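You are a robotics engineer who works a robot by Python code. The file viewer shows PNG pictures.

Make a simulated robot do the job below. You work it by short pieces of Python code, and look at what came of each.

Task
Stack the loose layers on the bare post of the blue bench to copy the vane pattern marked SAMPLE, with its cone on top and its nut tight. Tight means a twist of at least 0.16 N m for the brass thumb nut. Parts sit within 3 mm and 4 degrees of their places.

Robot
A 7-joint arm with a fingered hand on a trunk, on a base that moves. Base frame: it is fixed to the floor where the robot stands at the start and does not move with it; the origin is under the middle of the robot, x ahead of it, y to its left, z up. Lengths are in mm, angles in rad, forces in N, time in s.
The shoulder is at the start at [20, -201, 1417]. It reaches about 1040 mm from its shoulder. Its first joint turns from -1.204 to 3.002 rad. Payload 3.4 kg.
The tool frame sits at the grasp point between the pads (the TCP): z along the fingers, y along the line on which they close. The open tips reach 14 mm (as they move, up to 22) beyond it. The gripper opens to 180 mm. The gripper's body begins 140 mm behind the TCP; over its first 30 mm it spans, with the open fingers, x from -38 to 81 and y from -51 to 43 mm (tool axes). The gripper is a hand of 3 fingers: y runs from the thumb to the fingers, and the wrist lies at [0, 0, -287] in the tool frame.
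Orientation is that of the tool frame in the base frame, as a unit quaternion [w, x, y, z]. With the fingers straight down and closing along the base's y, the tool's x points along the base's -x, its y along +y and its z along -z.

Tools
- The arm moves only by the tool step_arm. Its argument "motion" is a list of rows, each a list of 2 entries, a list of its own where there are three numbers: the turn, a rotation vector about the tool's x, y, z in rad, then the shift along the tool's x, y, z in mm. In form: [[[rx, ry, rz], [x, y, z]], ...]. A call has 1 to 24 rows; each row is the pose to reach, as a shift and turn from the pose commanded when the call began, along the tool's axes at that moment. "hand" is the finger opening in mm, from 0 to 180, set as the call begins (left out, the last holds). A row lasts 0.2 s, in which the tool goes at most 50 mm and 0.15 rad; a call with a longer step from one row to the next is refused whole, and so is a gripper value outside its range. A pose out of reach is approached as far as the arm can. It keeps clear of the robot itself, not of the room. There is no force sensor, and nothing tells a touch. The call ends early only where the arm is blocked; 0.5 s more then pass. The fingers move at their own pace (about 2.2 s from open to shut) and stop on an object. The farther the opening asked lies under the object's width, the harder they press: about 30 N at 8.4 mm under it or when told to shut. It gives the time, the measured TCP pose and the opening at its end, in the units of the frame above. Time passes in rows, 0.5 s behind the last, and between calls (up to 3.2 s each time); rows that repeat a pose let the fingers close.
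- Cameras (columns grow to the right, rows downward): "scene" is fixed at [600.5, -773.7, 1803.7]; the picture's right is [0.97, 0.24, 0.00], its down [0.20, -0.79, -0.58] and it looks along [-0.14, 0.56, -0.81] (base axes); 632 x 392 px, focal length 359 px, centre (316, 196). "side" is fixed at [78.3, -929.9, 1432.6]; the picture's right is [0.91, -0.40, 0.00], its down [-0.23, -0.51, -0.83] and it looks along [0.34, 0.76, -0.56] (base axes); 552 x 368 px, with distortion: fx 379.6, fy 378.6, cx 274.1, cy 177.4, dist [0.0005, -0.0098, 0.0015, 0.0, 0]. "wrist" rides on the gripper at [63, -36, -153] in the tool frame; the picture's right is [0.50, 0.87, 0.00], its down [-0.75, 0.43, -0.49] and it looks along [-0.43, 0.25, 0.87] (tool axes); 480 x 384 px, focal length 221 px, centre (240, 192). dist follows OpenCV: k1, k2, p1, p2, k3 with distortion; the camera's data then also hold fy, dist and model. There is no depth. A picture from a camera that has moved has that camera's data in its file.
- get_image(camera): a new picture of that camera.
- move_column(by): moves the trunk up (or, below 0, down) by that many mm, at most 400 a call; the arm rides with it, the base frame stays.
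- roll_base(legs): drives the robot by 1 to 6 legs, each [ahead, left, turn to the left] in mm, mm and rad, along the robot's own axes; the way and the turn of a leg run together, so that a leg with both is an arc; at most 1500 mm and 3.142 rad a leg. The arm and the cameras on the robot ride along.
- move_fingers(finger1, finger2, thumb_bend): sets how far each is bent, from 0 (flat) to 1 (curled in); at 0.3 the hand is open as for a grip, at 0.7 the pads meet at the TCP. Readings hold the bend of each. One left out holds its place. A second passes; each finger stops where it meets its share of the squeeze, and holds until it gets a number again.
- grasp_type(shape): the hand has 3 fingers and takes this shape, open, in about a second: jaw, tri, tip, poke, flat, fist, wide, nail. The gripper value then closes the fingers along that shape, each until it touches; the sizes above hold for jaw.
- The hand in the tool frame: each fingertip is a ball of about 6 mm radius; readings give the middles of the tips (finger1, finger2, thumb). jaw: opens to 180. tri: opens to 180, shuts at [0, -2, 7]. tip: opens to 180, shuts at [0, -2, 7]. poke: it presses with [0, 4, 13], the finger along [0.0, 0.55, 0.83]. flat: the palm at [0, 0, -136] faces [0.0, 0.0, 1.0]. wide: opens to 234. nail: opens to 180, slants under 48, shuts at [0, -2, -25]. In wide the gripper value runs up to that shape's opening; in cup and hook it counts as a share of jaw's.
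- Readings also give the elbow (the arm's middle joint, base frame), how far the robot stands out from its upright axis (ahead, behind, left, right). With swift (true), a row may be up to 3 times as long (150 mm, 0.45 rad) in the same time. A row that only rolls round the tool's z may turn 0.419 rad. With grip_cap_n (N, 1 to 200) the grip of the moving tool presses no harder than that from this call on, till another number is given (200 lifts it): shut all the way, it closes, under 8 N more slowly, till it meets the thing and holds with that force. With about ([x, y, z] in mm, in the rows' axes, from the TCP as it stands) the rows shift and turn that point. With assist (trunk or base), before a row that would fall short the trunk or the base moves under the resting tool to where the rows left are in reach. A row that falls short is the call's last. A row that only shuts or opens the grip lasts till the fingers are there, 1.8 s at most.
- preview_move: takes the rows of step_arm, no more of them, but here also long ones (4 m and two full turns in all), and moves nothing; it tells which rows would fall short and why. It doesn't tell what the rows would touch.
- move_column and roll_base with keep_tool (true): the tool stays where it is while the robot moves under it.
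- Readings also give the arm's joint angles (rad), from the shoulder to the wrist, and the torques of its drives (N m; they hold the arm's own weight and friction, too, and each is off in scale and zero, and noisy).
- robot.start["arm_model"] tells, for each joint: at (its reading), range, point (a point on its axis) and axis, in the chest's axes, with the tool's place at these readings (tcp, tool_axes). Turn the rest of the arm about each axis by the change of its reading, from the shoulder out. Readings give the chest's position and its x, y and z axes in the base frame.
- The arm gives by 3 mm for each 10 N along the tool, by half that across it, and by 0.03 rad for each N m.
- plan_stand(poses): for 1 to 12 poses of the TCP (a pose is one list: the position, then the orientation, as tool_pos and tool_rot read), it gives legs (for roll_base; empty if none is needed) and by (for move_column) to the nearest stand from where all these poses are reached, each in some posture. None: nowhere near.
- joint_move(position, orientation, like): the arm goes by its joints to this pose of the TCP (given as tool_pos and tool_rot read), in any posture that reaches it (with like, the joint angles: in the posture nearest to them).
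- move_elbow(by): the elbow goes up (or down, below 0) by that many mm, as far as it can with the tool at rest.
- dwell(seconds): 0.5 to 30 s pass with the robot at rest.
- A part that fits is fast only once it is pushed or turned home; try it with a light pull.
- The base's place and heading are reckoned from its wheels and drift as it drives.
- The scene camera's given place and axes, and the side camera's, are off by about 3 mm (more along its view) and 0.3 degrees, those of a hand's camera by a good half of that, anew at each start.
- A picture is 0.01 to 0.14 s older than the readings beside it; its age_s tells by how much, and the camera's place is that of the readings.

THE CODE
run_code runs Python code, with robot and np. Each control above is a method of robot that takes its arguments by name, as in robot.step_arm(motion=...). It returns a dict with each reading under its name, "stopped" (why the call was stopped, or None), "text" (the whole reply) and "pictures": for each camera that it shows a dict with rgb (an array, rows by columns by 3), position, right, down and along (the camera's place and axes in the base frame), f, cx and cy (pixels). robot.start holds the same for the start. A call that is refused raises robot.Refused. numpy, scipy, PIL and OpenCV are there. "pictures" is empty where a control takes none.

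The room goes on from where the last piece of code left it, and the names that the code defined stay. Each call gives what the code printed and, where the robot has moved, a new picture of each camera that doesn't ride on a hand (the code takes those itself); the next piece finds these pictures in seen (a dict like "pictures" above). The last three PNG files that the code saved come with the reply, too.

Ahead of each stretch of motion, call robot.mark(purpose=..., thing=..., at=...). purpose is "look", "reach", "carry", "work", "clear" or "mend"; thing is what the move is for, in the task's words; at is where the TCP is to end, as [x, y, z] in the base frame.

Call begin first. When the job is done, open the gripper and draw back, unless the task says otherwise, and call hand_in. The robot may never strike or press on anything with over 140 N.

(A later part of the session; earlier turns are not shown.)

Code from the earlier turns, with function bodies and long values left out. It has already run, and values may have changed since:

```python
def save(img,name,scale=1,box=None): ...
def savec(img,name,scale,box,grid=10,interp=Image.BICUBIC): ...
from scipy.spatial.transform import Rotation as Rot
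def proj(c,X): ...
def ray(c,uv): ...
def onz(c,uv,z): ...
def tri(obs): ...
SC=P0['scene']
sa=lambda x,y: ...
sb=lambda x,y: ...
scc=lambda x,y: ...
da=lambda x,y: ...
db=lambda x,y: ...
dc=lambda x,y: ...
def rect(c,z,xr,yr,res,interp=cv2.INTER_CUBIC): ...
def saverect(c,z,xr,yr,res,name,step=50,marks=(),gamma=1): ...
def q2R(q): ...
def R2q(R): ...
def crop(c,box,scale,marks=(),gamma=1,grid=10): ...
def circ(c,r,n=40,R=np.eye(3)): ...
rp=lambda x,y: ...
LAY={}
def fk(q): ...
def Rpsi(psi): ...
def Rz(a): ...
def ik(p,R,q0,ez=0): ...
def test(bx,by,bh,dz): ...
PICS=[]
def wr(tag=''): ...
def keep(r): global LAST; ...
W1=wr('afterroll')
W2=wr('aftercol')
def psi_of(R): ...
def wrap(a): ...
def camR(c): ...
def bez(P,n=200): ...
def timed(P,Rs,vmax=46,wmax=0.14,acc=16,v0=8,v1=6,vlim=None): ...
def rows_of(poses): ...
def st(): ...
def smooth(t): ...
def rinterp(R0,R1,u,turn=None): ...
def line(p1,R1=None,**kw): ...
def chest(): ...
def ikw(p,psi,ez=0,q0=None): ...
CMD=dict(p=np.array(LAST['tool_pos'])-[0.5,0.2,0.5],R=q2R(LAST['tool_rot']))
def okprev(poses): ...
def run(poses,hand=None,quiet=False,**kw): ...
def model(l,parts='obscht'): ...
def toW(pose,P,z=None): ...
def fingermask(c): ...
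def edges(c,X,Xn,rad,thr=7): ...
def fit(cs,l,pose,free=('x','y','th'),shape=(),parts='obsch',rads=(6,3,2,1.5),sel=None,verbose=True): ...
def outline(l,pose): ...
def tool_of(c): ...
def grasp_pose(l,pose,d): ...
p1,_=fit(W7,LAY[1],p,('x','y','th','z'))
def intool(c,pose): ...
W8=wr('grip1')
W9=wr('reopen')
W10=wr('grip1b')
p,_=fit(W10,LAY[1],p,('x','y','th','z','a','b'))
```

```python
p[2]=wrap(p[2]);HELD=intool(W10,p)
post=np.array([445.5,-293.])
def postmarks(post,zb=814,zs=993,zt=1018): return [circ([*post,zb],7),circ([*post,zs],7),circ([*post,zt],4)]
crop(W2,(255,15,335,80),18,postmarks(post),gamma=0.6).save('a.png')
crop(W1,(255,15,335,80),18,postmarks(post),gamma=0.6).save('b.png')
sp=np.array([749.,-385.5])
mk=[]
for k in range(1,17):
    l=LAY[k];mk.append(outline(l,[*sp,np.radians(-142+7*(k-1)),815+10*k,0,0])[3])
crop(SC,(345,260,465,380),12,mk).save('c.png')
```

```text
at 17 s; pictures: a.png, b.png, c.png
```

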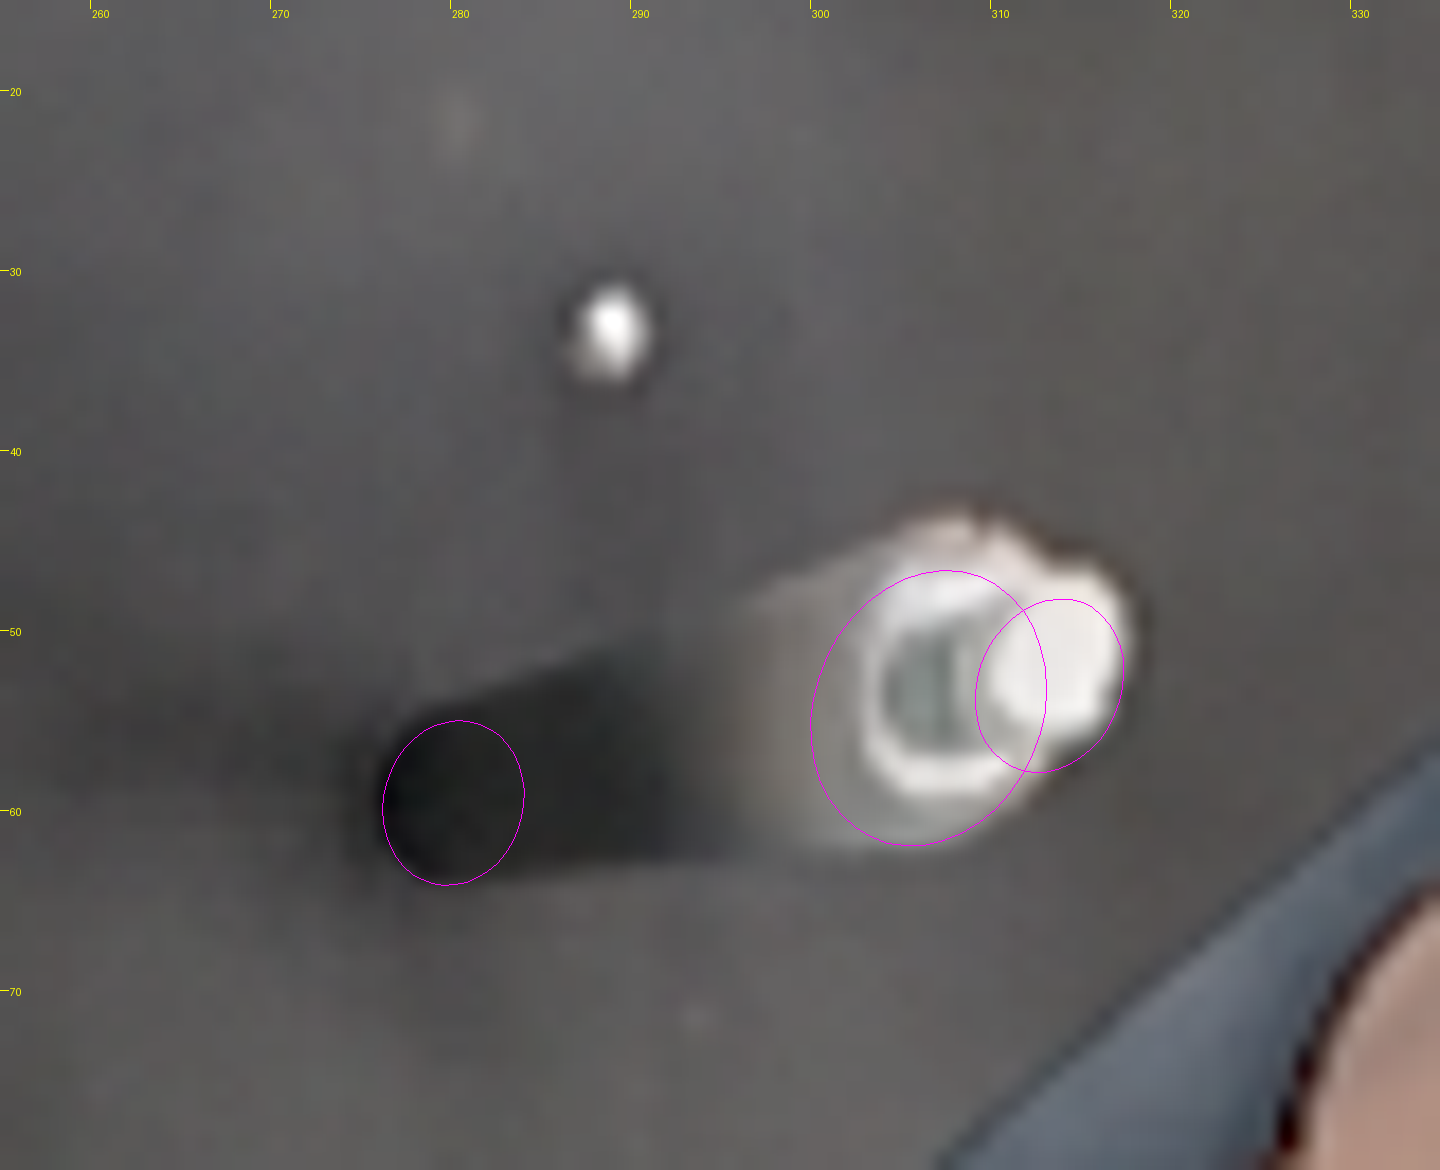

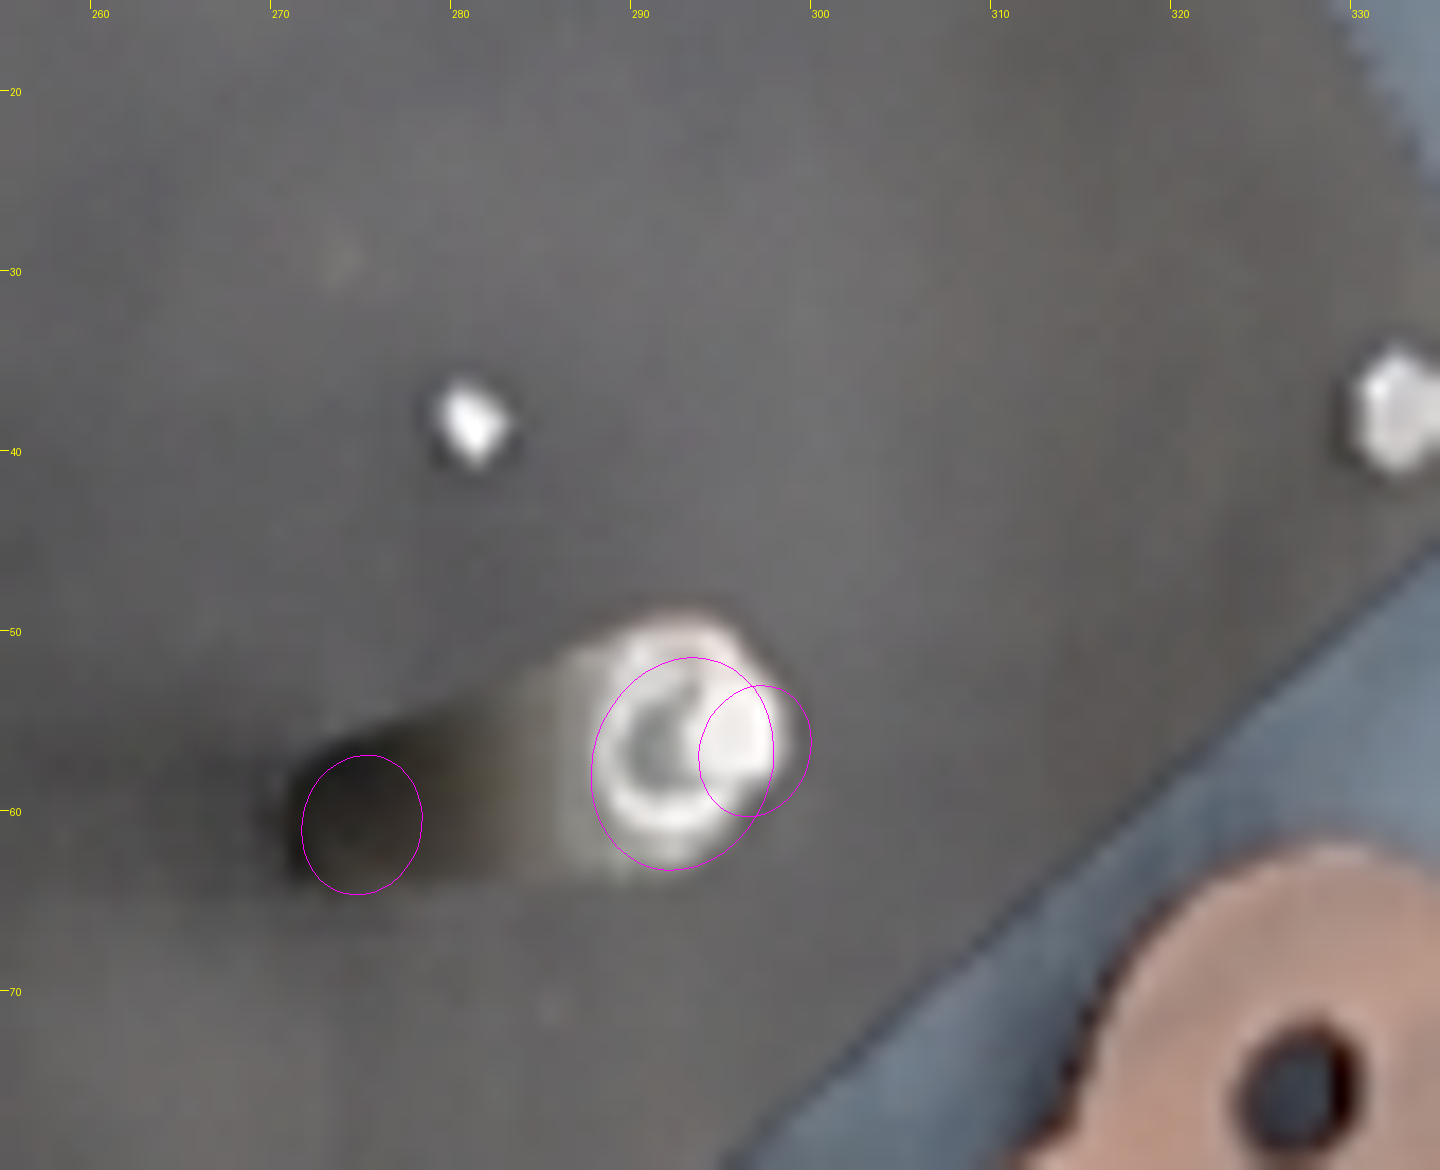

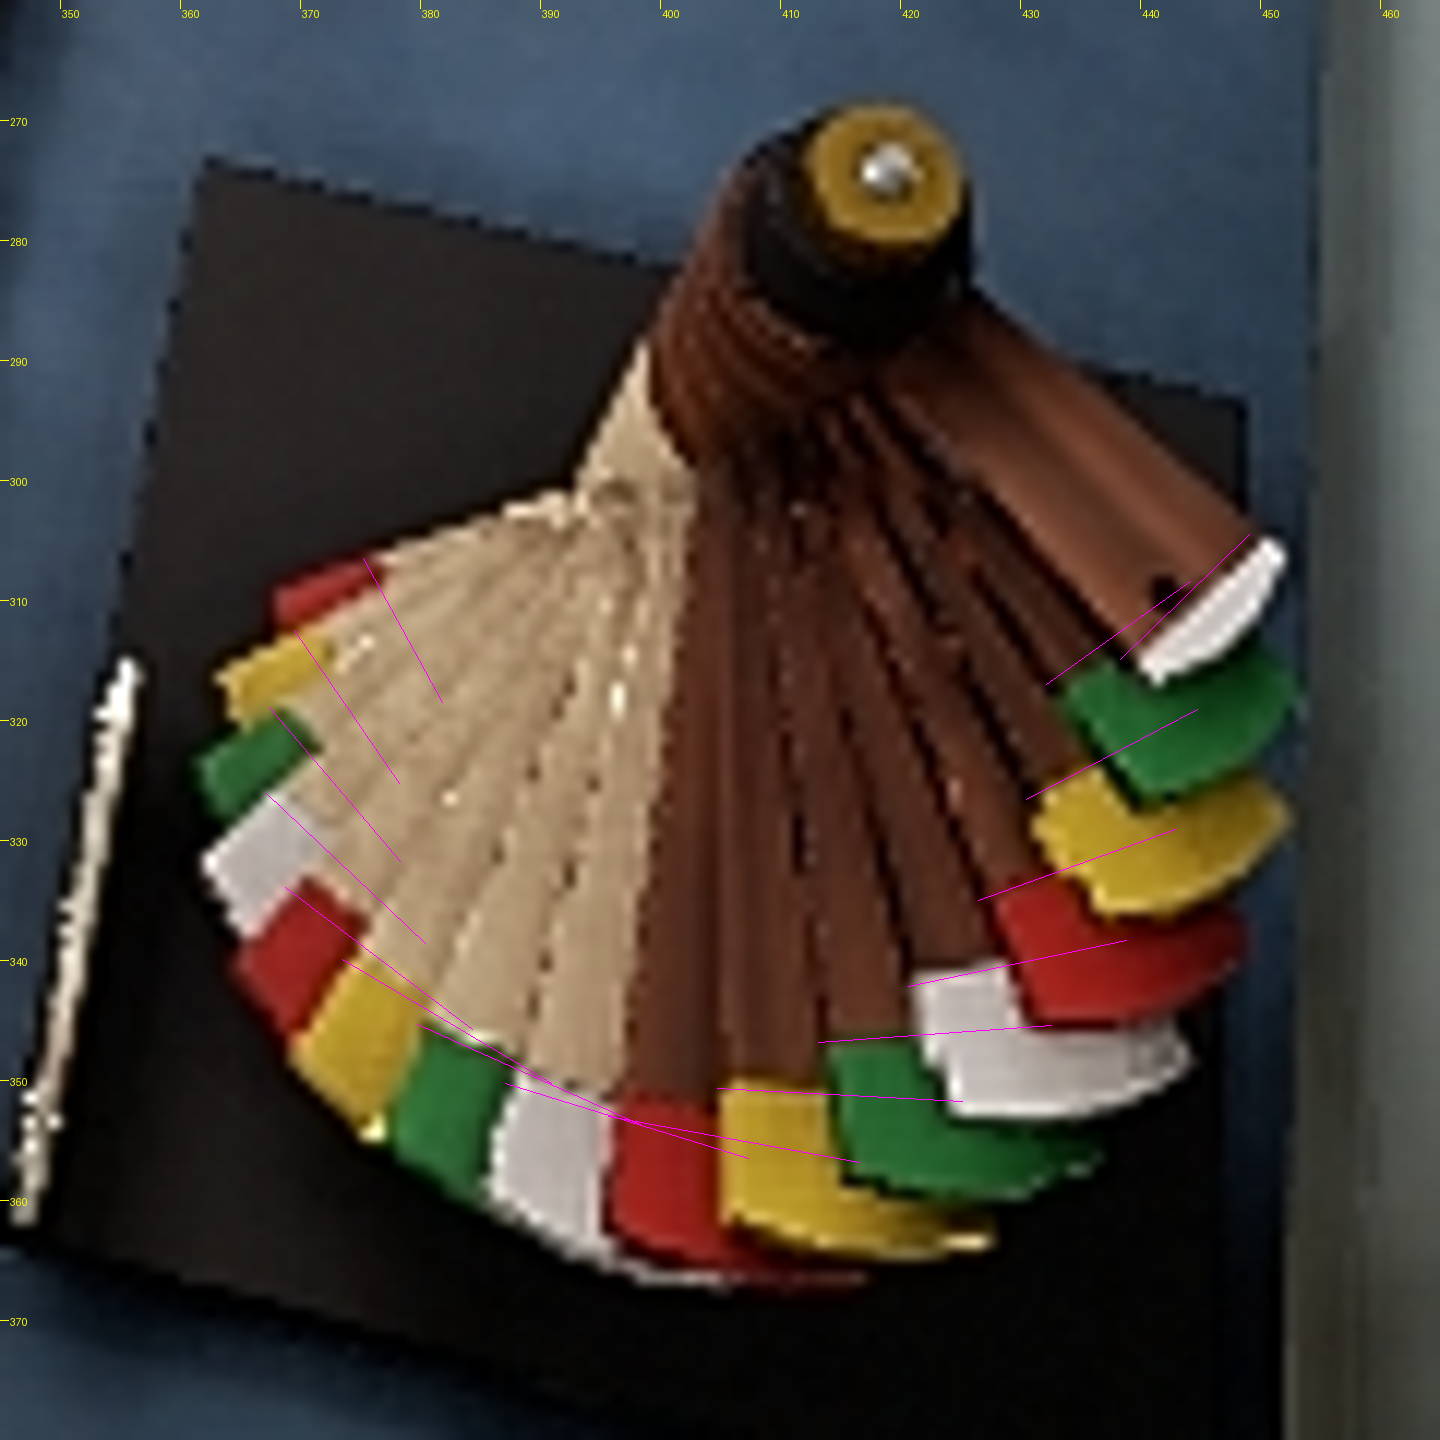

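```python
print(onz(W2,(313.3,51.2),1018),onz(W2,(307.3,53.6),993),onz(W2,(280.1,59.1),814),onz(W2,(289,33.3),820))
print(onz(W1,(296,55.2),1018),onz(W1,(292.3,56.6),993),onz(W1,(274.7,60),814),onz(W1,(281.3,38.4),820))
POST=np.array([444.5,-293.8]);ZP=814.;ZT=1018.
STACK={}
def held_now(c,l,guess,free=('x','y','th','z','a','b'),**kw):
    """fit the held layer; guess=(hub in tool, axes in tool)"""
    t,R=tool_of(c);h=t+R@guess[0];Rl=R@guess[1];th=np.arctan2(Rl[1,0],Rl[0,0]);rv=Rot.from_matrix(Rz(-th)@Rl).as_rotvec()
    p,l2=fit(c,l,[h[0],h[1],th,h[2],rv[0],rv[1]],free,**kw);p[2]=wrap(p[2])
    return p,intool(c,p),l2
def tool_for(held,xy,ztop,th,level=0.0):
    """tool pose that puts the held layer's hub top at xy, ztop with heading th"""
    h,Rl=held;a=np.arctan2(Rl[1,0],Rl[0,0])
    R=Rpsi(th+a)
    if level:
        Rf=Rz(th)@Rl.T;R=Rot.from_rotvec(level*Rot.from_matrix(Rf@R.T).as_rotvec()).as_matrix()@R
    return np.r_[xy,ztop]-R@h,R
def body_pts(r,l=None,held=None):
    pts=[]
    for a in np.radians([30,150,270]):
        u=np.array([np.cos(a),np.sin(a)])
        for rr,z,rad in((r,7,7),(r+9,-10,9),(r+17,-30,8),(r*0.5+46,-65,9),(r*0.25+40,-100,9),(35,-135,12)): pts.append([*(rr*u),z,rad])
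    pts+=[[0,0,-160,40],[0,0,-200,42],[0,0,-240,48],[66,-38,-158,13],[48,-28,-175,10]]
    if l is not None:
        h,Rl=held
        pts.append([*(h+Rl@[0,0,-5]),-26])
        for x in np.arange(35,l['L'],15): pts.append([*(h+Rl@[x,0,-5]),-(l['w0']+l['k']*x+3)])
    return np.array(pts)
def clearance(poses,r,l=None,held=None,skip_post=False):
    B=body_pts(r,l,held);out=[]
    flat=B[:,3]<0;rad=abs(B[:,3]);vr=np.where(flat,6,rad)
    for p,R in poses:
        X=p+B[:,:3]@R.T;best=(999,'')
        def cyl(name,c,rr,zt):
            nonlocal best
            dh=np.linalg.norm(X[:,:2]-c,axis=1)-rr-rad;dv=X[:,2]-vr-zt
            d=np.where((dh>0)&(dv>0),np.hypot(dh,dv),np.maximum(dh,dv)).min()
            if d<best[0]: best=(round(float(d),1),name)
        if not skip_post: cyl('post',POST,8,ZT+1)
        cyl('sample',sp,28,1021);cyl('sign',np.array([632,-520]),50,850)
        for k in range(1,17):
            u=np.array([np.cos(np.radians(-142+7*(k-1))),np.sin(np.radians(-142+7*(k-1)))])
            for x in np.arange(LAY[k]['L']-18,20,-35):
                cyl('sample',sp+x*u,26,816+10*k)
                if k in STACK: cyl('stack%d'%k,POST+x*u,24,ZP+10*k+7)
        if STACK: cyl('stackhub',POST,26,ZP+10*len(STACK))
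        out.append(best)
    return out
def chain(*parts):
    out=[parts[0]]
    for q in parts[1:]: out.append(q[1:])
    return np.concatenate(out)
def arcfrac(P):
    s=np.r_[0,np.cumsum(np.linalg.norm(np.diff(P,axis=0),axis=1))];return s/s[-1]
def ramp(u,a,b,e=0.25):
    x=np.clip((u-a)/(b-a),0,1);v=1/(1-e)
    return np.where(x<e,v*x*x/(2*e),np.where(x>1-e,1-v*(1-x)**2/(2*e),v*(x-e/2)))
TH1=np.radians(-141.5)
hp,hR=tool_for(HELD,POST,ZT+20,TH1);print(hp,np.degrees(psi_of(hR)))
S=CMD['p'].copy()
P=chain(np.linspace(S,S+[0,0,5],6),bez([S+[0,0,5],S+[5,0,20],[560,0,850],[600,-120,1080],[500,-330,1085],hp+[10,-8,25],hp],300))
poses=timed(P,rinterp(CMD['R'],hR,ramp(arcfrac(P),0.12,0.97)),v0=5,acc=12)
print(len(poses),okprev(poses))
for (q,Q),c in zip(poses,clearance(poses,32,LAY[1],HELD)): print(q,np.degrees(psi_of(Q)).round(),c)
```

```text
[ 444.64 -294.37 1018.  ] [ 444.49 -293.15  993.  ] [ 445.13 -293.78  814.  ] [ 412.84 -314.61  820.  ]
[ 445.48 -295.22 1018.  ] [ 445.53 -294.44  993.  ] [ 445.22 -294.78  814.  ] [ 414.03 -316.23  820.  ]
[ 397.25 -338.56 1042.82] 42.84132513537099
23 True
[415.     1.25 822.9 ] 177.0 (218.5, 'post')
[434.07  -1.79 833.93] 177.0 (213.6, 'post')
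[460.25 -11.28 853.01] 177.0 (204.0, 'post')
[487.61 -30.12 881.45] 173.0 (188.3, 'post')
[504.98 -50.72 907.21] 165.0 (171.5, 'post')
[513.8  -66.65 924.84] 158.0 (158.9, 'post')
[519.33 -80.83 939.27] 150.0 (148.3, 'post')
[523.26 -95.54 953.15] 142.0 (137.9, 'post')
[ 525.74 -110.92  966.63] 134.0 (127.6, 'post')
[ 526.8  -126.9   979.61] 126.0 (118.5, 'post')
[ 526.48 -143.37  991.99] 118.0 (111.0, 'post')
[ 524.79 -160.25 1003.68] 110.0 (102.1, 'post')
[ 521.77 -177.47 1014.6 ] 102.0 (84.2, 'post')
[ 517.42 -194.91 1024.67] 95.0 (65.9, 'post')
[ 511.75 -212.49 1033.8 ] 87.0 (47.4, 'post')
[ 504.75 -230.1  1041.91] 79.0 (29.6, 'post')
[ 496.43 -247.6  1048.9 ] 71.0 (17.4, 'post')
[ 486.67 -264.96 1054.69] 63.0 (19.9, 'post')
[ 473.45 -284.68 1059.68] 55.0 (24.9, 'post')
[ 451.75 -310.07 1062.81] 47.0 (28.0, 'post')
[ 424.79 -331.6  1059.71] 43.0 (24.9, 'post')
[ 404.91 -339.48 1051.25] 43.0 (16.4, 'post')
[ 397.25 -338.56 1042.82] 43.0 (8.0, 'post')
at 17 s; pictures: scene, side
```

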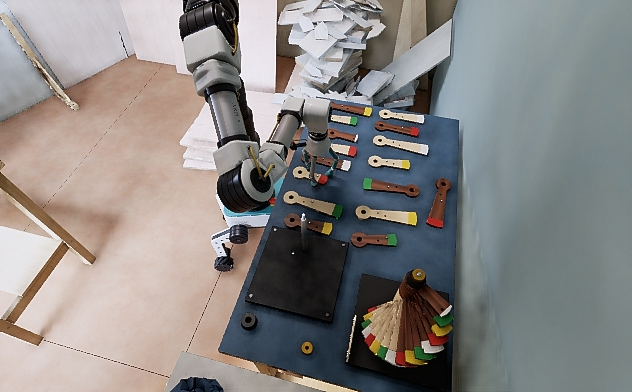

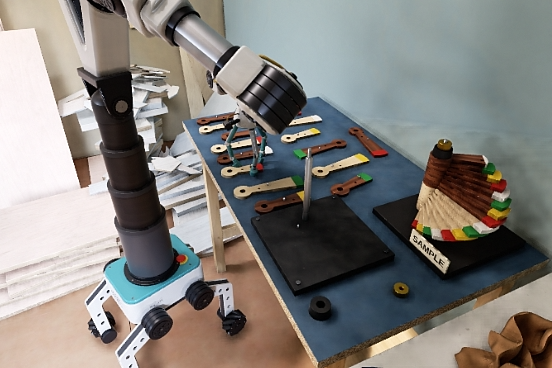

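```python
POST=np.array([445.,-294.2])
robot.mark(purpose='carry',thing='first layer (short light vane with red tip)',at=[397.,-339.,829.])
run(poses[:2])
c=wr('lift1');p,H2,_=held_now(c,LAY[1],HELD);print(H2[0],HELD[0])
assert np.linalg.norm(H2[0]-HELD[0])<2.5
run(poses[2:])
W11=wr('hover1');p,HELD,_=held_now(W11,LAY[1],H2);print(HELD[0],tool_of(W11)[0])
save(W11['rgb'],'a.png',3)
crop(W11,(245,45,335,135),14,postmarks(POST)).save('b.png')
```

```text
t 18.6 pos [432.9  -2.8 834.3] err [-1.17 -1.01  0.37] psi 176.22 roterr(deg) [-0.23  0.12 -0.29] w 32.3
   tips [[20.7, 14.2, 6.5], [-23.0, 13.8, 5.9], [0.4, -28.3, 8.1]] q [0.398, 1.189, -1.134, 2.466, 0.794, -1.461, 0.051] tq [8.68, 12.09, 6.38, 5.0, -0.85, -0.05, -0.01]
fit xy [369.79   2.18] th -9.89 z 814.21 tilt [ -1.93 -10.76] n 135 inl 0.99 bias -0.15 {} {'h': -0.09, 'c': -0.01, 'b': 0.04, 's': 0.1, 'o': -0.05, 'S': 0.07}
[63.16  0.64 19.88] [65.08 -0.69  4.82]
Traceback (most recent call last):
  File "code25", line 6, in <module>
    assert np.linalg.norm(H2[0]-HELD[0])<2.5
           ^^^^^^^^^^^^^^^^^^^^^^^^^^^^^^^^^
AssertionError
at 19 s; pictures: scene, side
```

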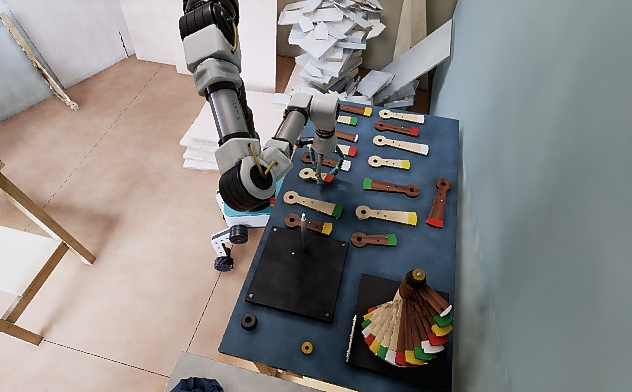

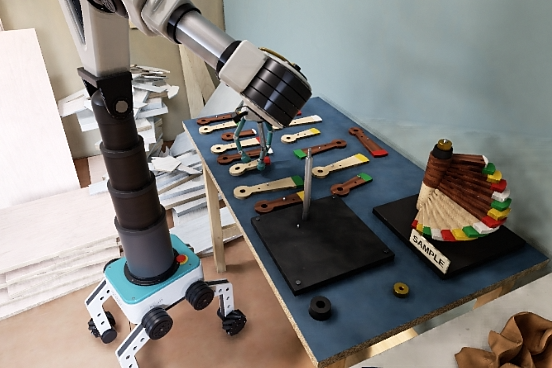

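```python
def ballmarks(c,rad=6):
    t,R=tool_of(c);out=[]
    for f in c['st']['fingertips']:
        X=t+R@np.array(f);d=X-c['position'];d/=np.linalg.norm(d);a=np.cross(d,[0,0,1.]);a/=np.linalg.norm(a)
        out+=[X,circ(X,rad,R=np.stack([a,np.cross(d,a),d],1))]
    return out
C1=PICS[-1]
crop(C1,(170,90,330,240),9,ballmarks(C1)).save('a.png')
pg,_,_=held_now(W10,LAY[1],HELD);pb=pg.copy();pb[3]-=10
crop(W10,(170,90,330,240),9,ballmarks(W10)+outline(LAY[1],pg)+outline(LAY[1],pb)[:1]).save('b.png')
a=crop(seen['side'],(225,145,285,185),22);a.save('c.png')
print(LAST['bend'])
```

```text
fit xy [345.65   4.69] th -8.07 z 809.20 tilt [ 0.56 -0.04] n 133 inl 0.98 bias -0.17 {} {'h': -0.09, 'c': 0.03, 'b': 0.07, 's': 0.0, 'o': -0.01, 'S': 0.03}
[0.62, 0.61, 0.61]
at 19 s; pictures: a.png, b.png, c.png
```

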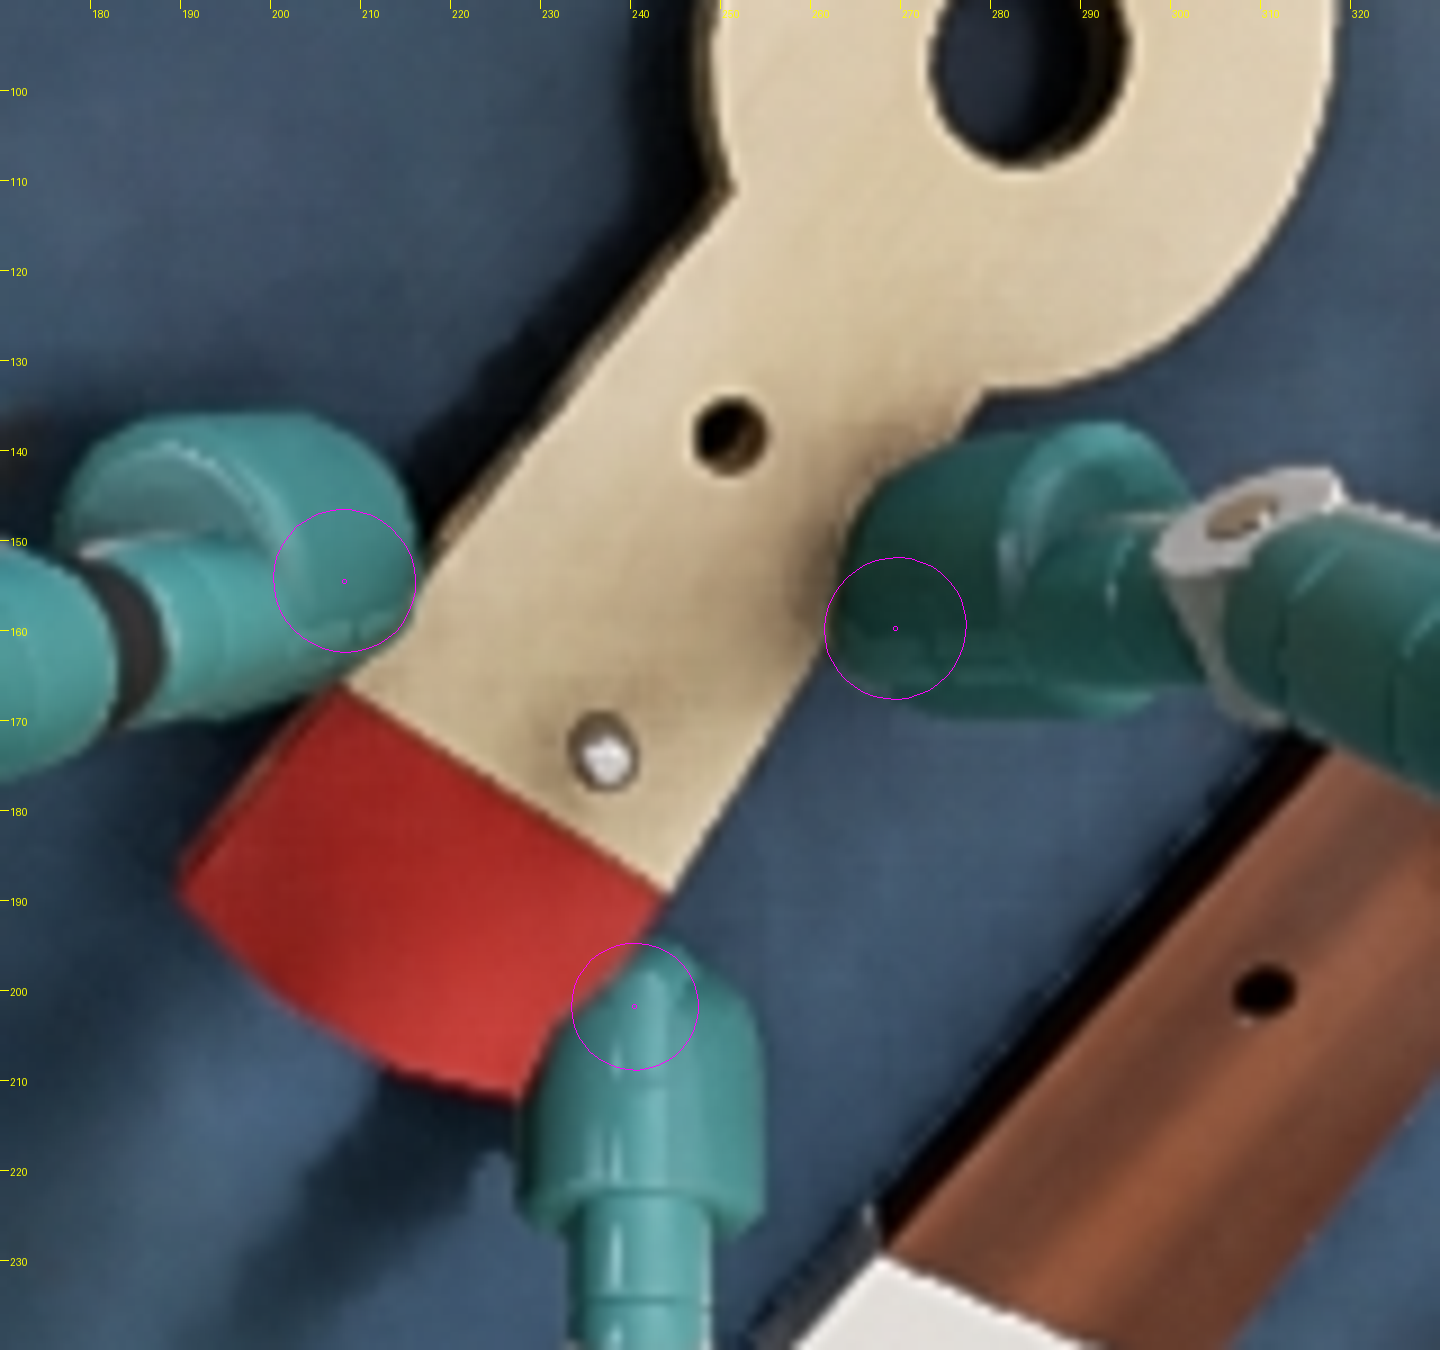

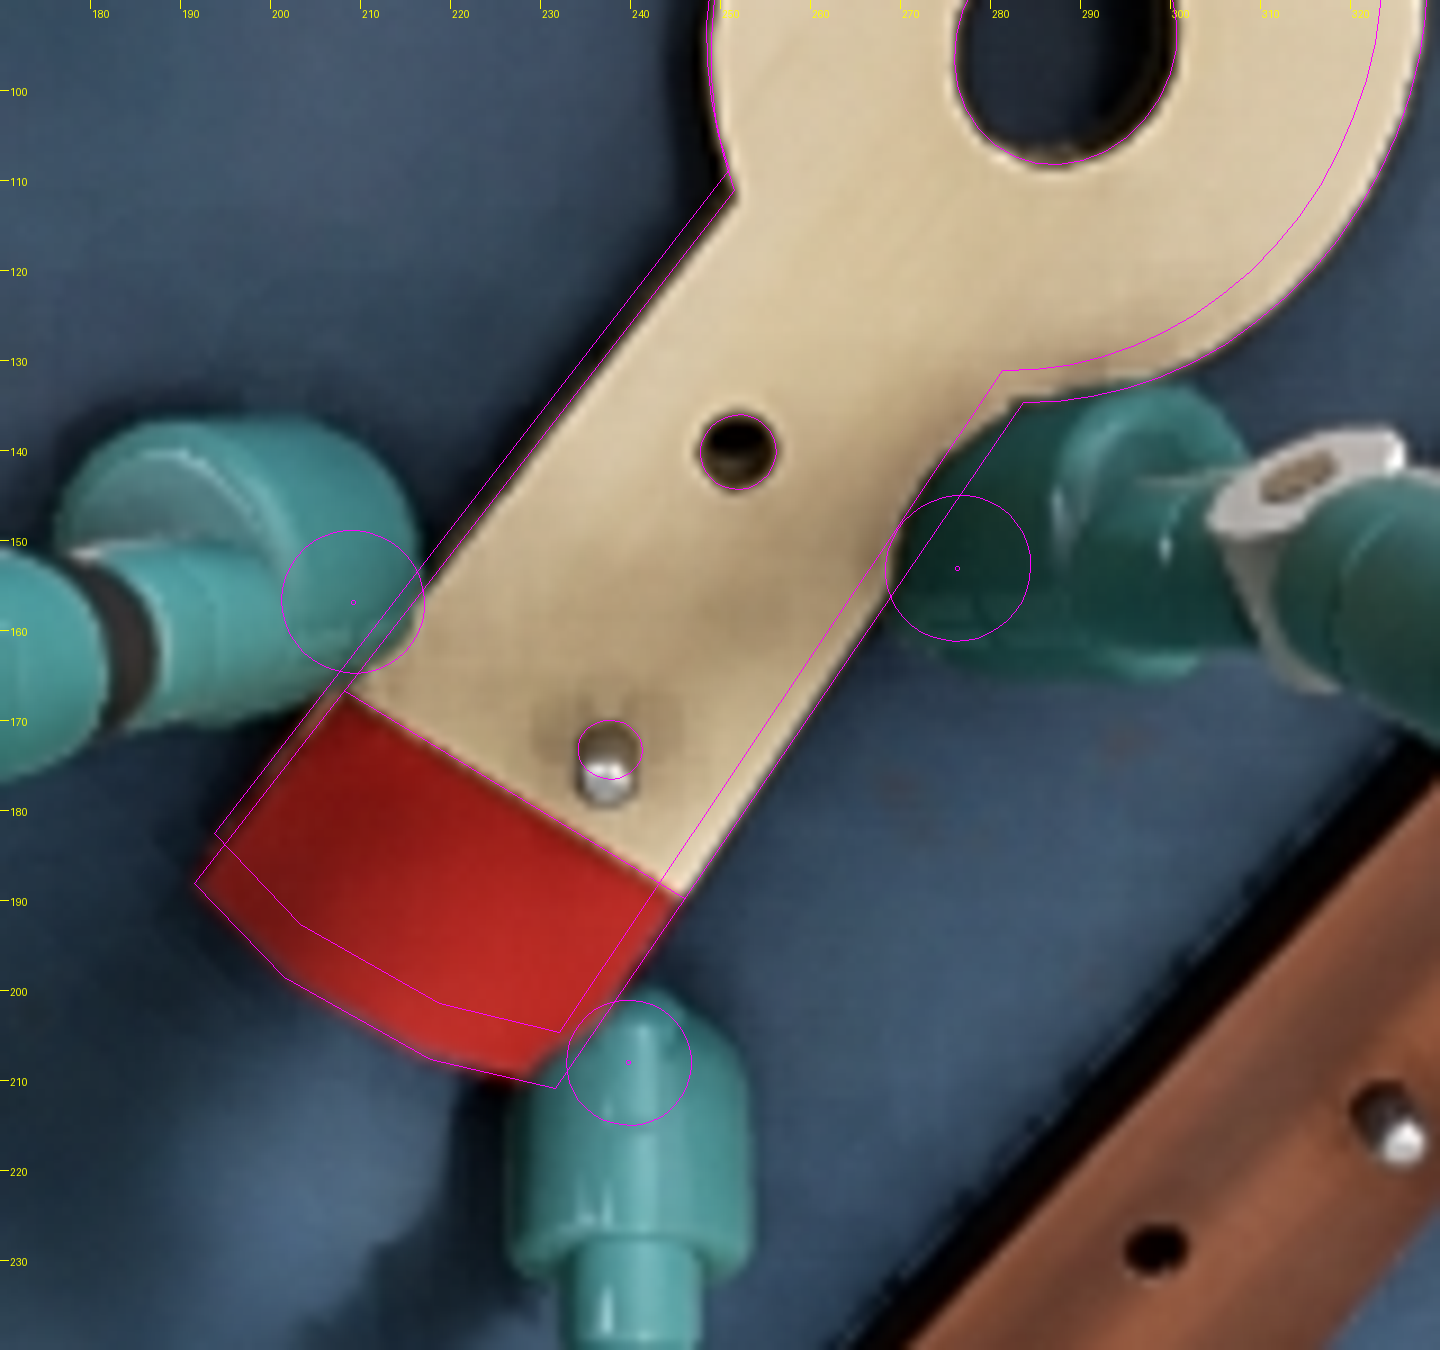

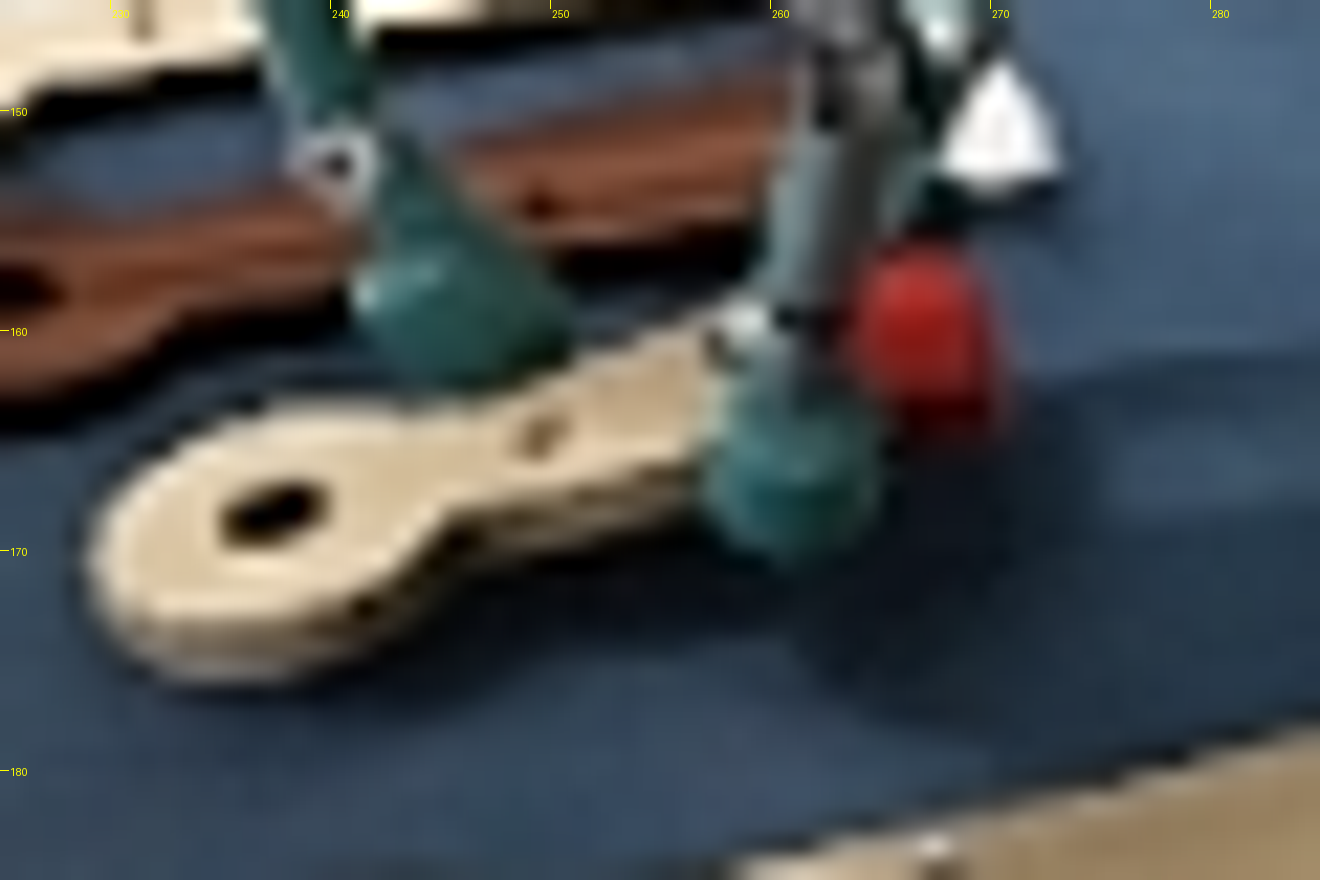

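```python
robot.mark(purpose='mend',thing='first layer (short light vane with red tip)',at=[435.,-2.,814.5])
run(line(CMD['p']*[1,1,0]+[0.8,0,816.],vmax=8,acc=4,v0=5,v1=3),quiet=True)
run([(CMD['p']+[0,0,-1.5],CMD['R'])],hand=62,grip_cap_n=20)
c=wr('reopen2');p,Hh,_=held_now(c,LAY[1],(np.array([65,-1,5.3]),HELD[1]),free=('x','y','th','z'));print(Hh[0],np.degrees(np.arctan2(Hh[1][1,0],Hh[1][0,0])),LAST['bend'])
crop(c,(150,30,350,240),6,ballmarks(c)).save('a.png')
```

```text
t 20.7 pos [434.2  -1.8 814.5] err [-0.67 -0.01  0.  ] psi 176.1 roterr(deg) [-0.11  0.12 -0.4 ] w 53.8
   tips [[31.8, 17.0, 7.3], [-29.1, 18.5, 7.8], [-0.4, -30.4, 6.4]] q [0.379, 1.168, -1.152, 2.423, 0.759, -1.433, 0.04] tq [7.61, 12.28, 5.84, 4.55, -0.67, 0.05, -0.05]
fit xy [370.6   0.6] th -7.28 z 809.04 tilt [0.59 0.02] n 144 inl 0.97 bias -0.18 {} {'h': -0.01, 'c': 0.03, 'b': 0.03, 's': -0.03, 'o': -0.02, 'S': 0.03}
[64.07 -1.63  6.1 ] -176.4043237328376 [0.57, 0.57, 0.58]
at 21 s; pictures: scene, side, a.png
```

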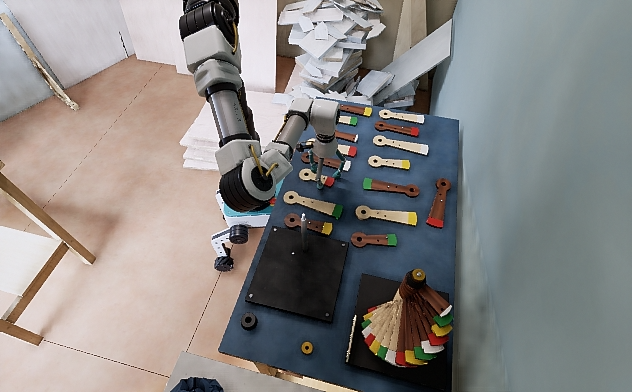

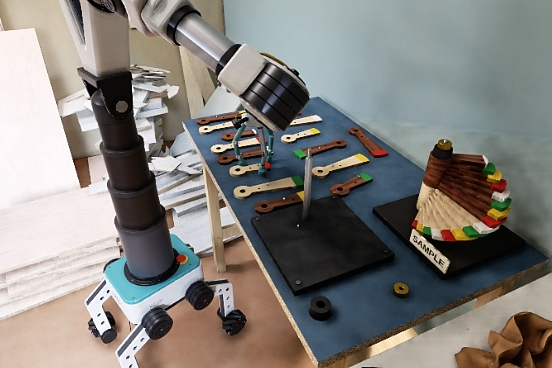

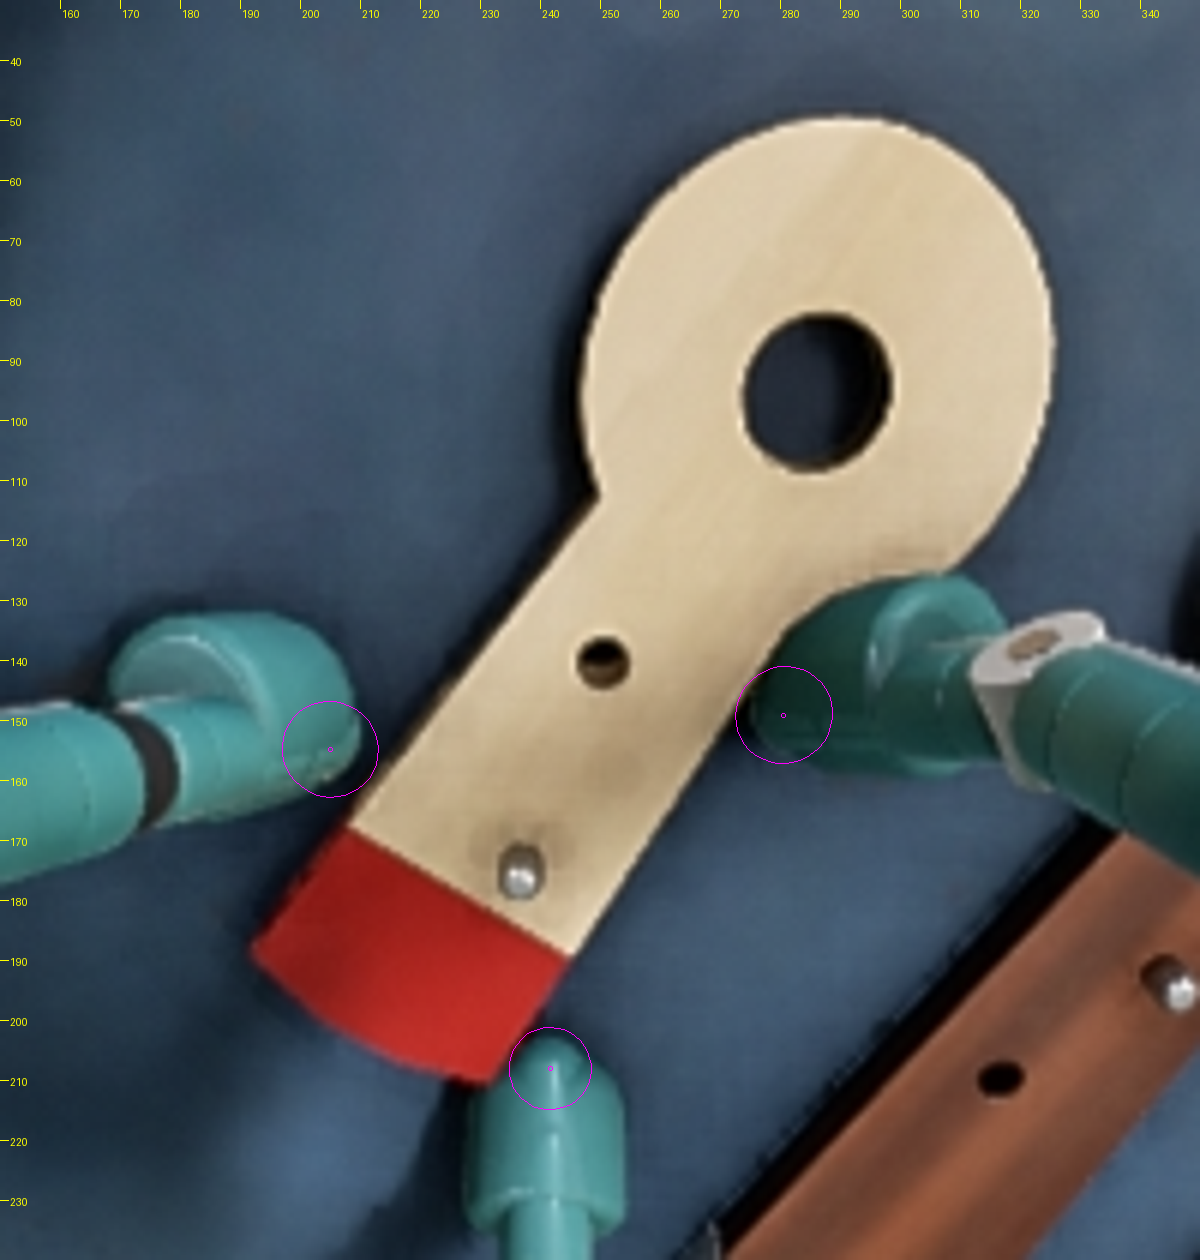

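```python
run([(CMD['p']+[0,0,-0.7],CMD['R'])],quiet=True)
r=keep(robot.move_fingers(finger1=0.59,finger2=0.59,thumb_bend=0.66));st();print(LAST['bend'])
c=wr('grip1c');p,Hh,_=held_now(c,LAY[1],Hh);print(Hh[0],np.degrees(np.arctan2(Hh[1][1,0],Hh[1][0,0])))
crop(c,(150,30,350,240),6,ballmarks(c)).save('a.png')
```

```text
t 23.2 pos [433.7  -3.9 815.7] err [-1.17 -2.11  1.9 ] psi 176.1 roterr(deg) [-0.45  0.13 -0.4 ] w 29.8
   tips [[30.0, 13.7, 6.4], [-38.1, 10.6, 5.4], [-0.3, -20.1, 9.5]] q [0.382, 1.166, -1.152, 2.423, 0.759, -1.443, 0.042] tq [6.89, 10.93, 5.63, 4.76, -0.56, 0.72, -0.04]
[0.58, 0.56, 0.65]
fit xy [371.17  -5.  ] th -8.49 z 796.60 tilt [-1.22 -9.21] n 48 inl 0.60 bias -0.26 {} {'h': 0.02, 'c': 0.1, 'b': 0.1, 's': -0.1, 'o': 0.02, 'S': -0.79}
[63.04 -4.77 18.02] -175.19013134362896
at 23 s; pictures: scene, side, a.png
```

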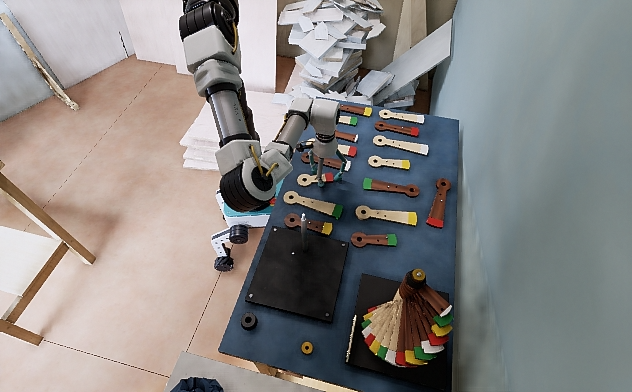

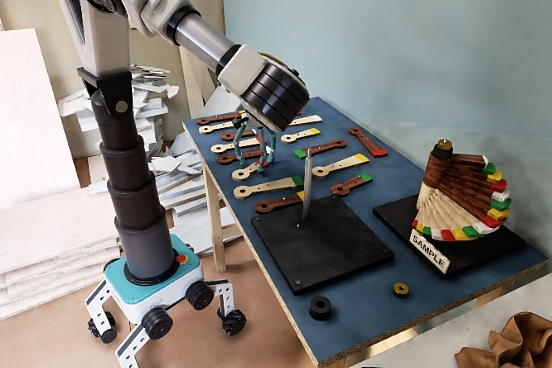

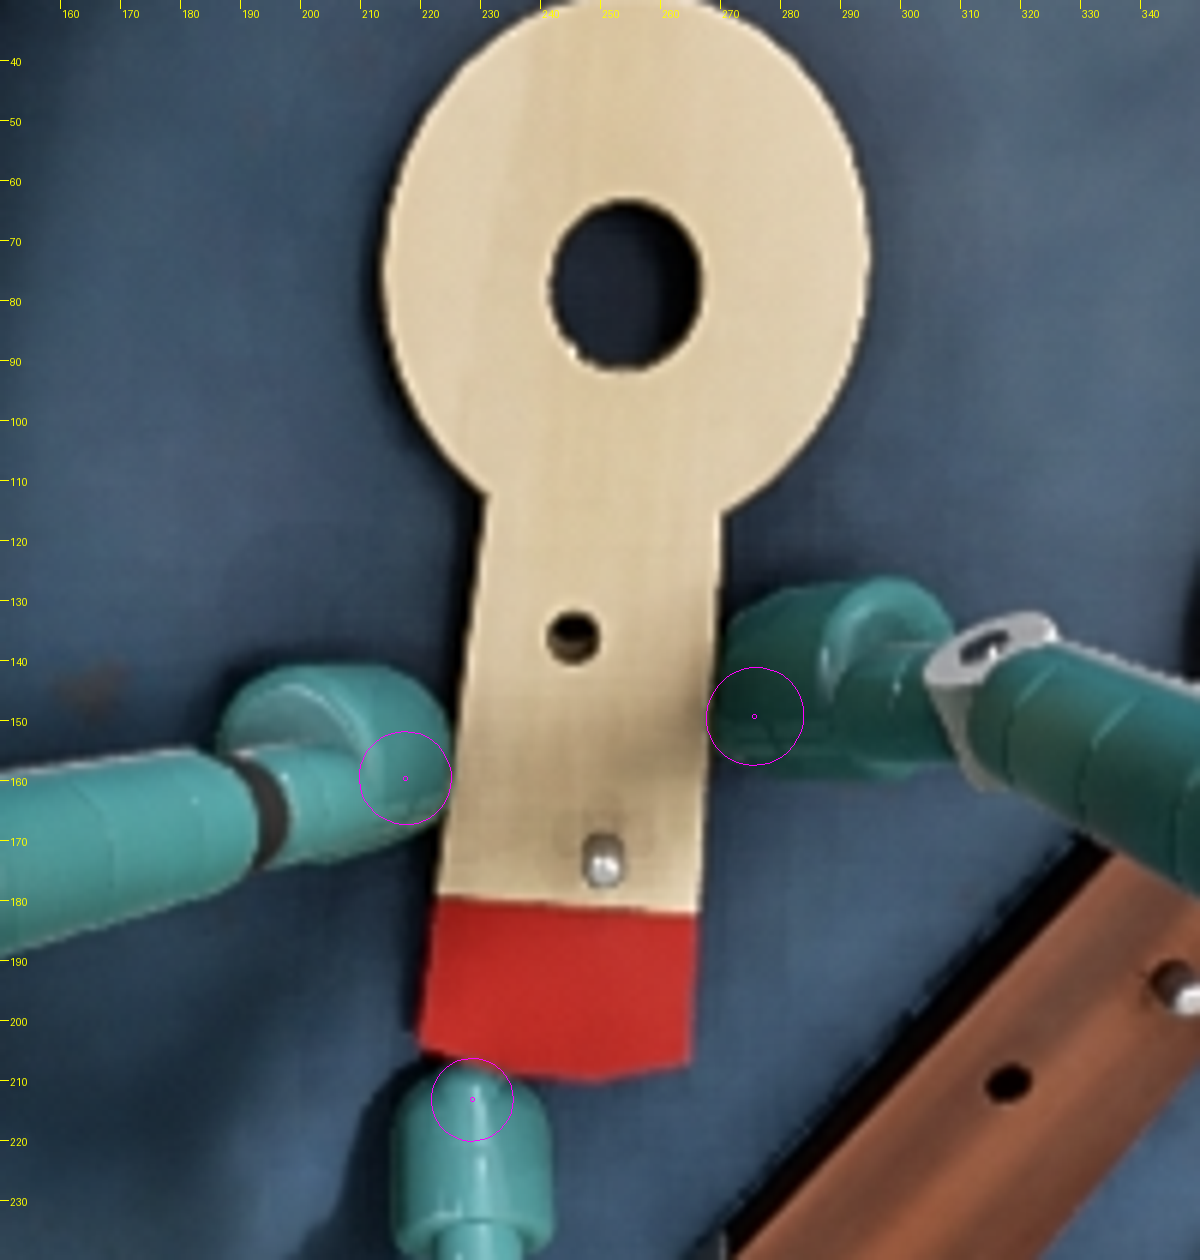

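```python
def guess2(c,hub_uv,hole_uv,l,z):
    h=onz(c,hub_uv,z);s=onz(c,hole_uv,z);return np.array([h[0],h[1],np.arctan2(*(s-h)[1::-1])-l['ah'],z,0,0])
p,_=fit(c,LAY[1],guess2(c,(254.5,77.5),(245.6,136),LAY[1],809.3),('x','y','th','z','a','b'));print(intool(c,p)[0])
robot.mark(purpose='mend',thing='first layer (short light vane with red tip)',at=[430.,0.,815.])
run([(CMD['p']+[0,0,1.0],CMD['R'])],hand=90,grip_cap_n=20)
c=wr('reopen3');p[4:]=0;p,_=fit(c,LAY[1],p,('x','y','th','z'));print(intool(c,p)[0],LAST['bend']);p1=p.copy()
crop(c,(130,10,350,250),5,ballmarks(c)).save('a.png')
```

```text
fit xy [370.55 -25.54] th 22.14 z 808.31 tilt [ 0.55 -0.02] n 140 inl 1.00 bias -0.15 {} {'h': -0.01, 'c': 0.09, 'b': 0.05, 's': -0.05, 'o': -0.03, 'S': 0.03}
[ 62.36 -25.42   6.49]
t 24.1 pos [433.2  -1.6 815.7] err [-1.67  0.19  0.9 ] psi 176.33 roterr(deg) [-0.11  0.12 -0.17] w 54.4
   tips [[34.2, 16.7, 6.8], [-42.5, 14.5, 5.6], [-0.2, -28.4, 8.5]] q [0.379, 1.166, -1.152, 2.423, 0.757, -1.438, 0.042] tq [7.52, 12.65, 5.92, 5.03, -0.84, 0.02, -0.06]
fit xy [367.95 -34.48] th 31.73 z 808.96 tilt [0. 0.] n 155 inl 1.00 bias -0.12 {} {'h': -0.06, 'c': 0.06, 'b': 0.08, 's': -0.01, 'o': -0.03, 'S': 0.04}
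[ 63.26 -37.01   6.24] [0.56, 0.53, 0.61]
at 24 s; pictures: scene, side, a.png
```

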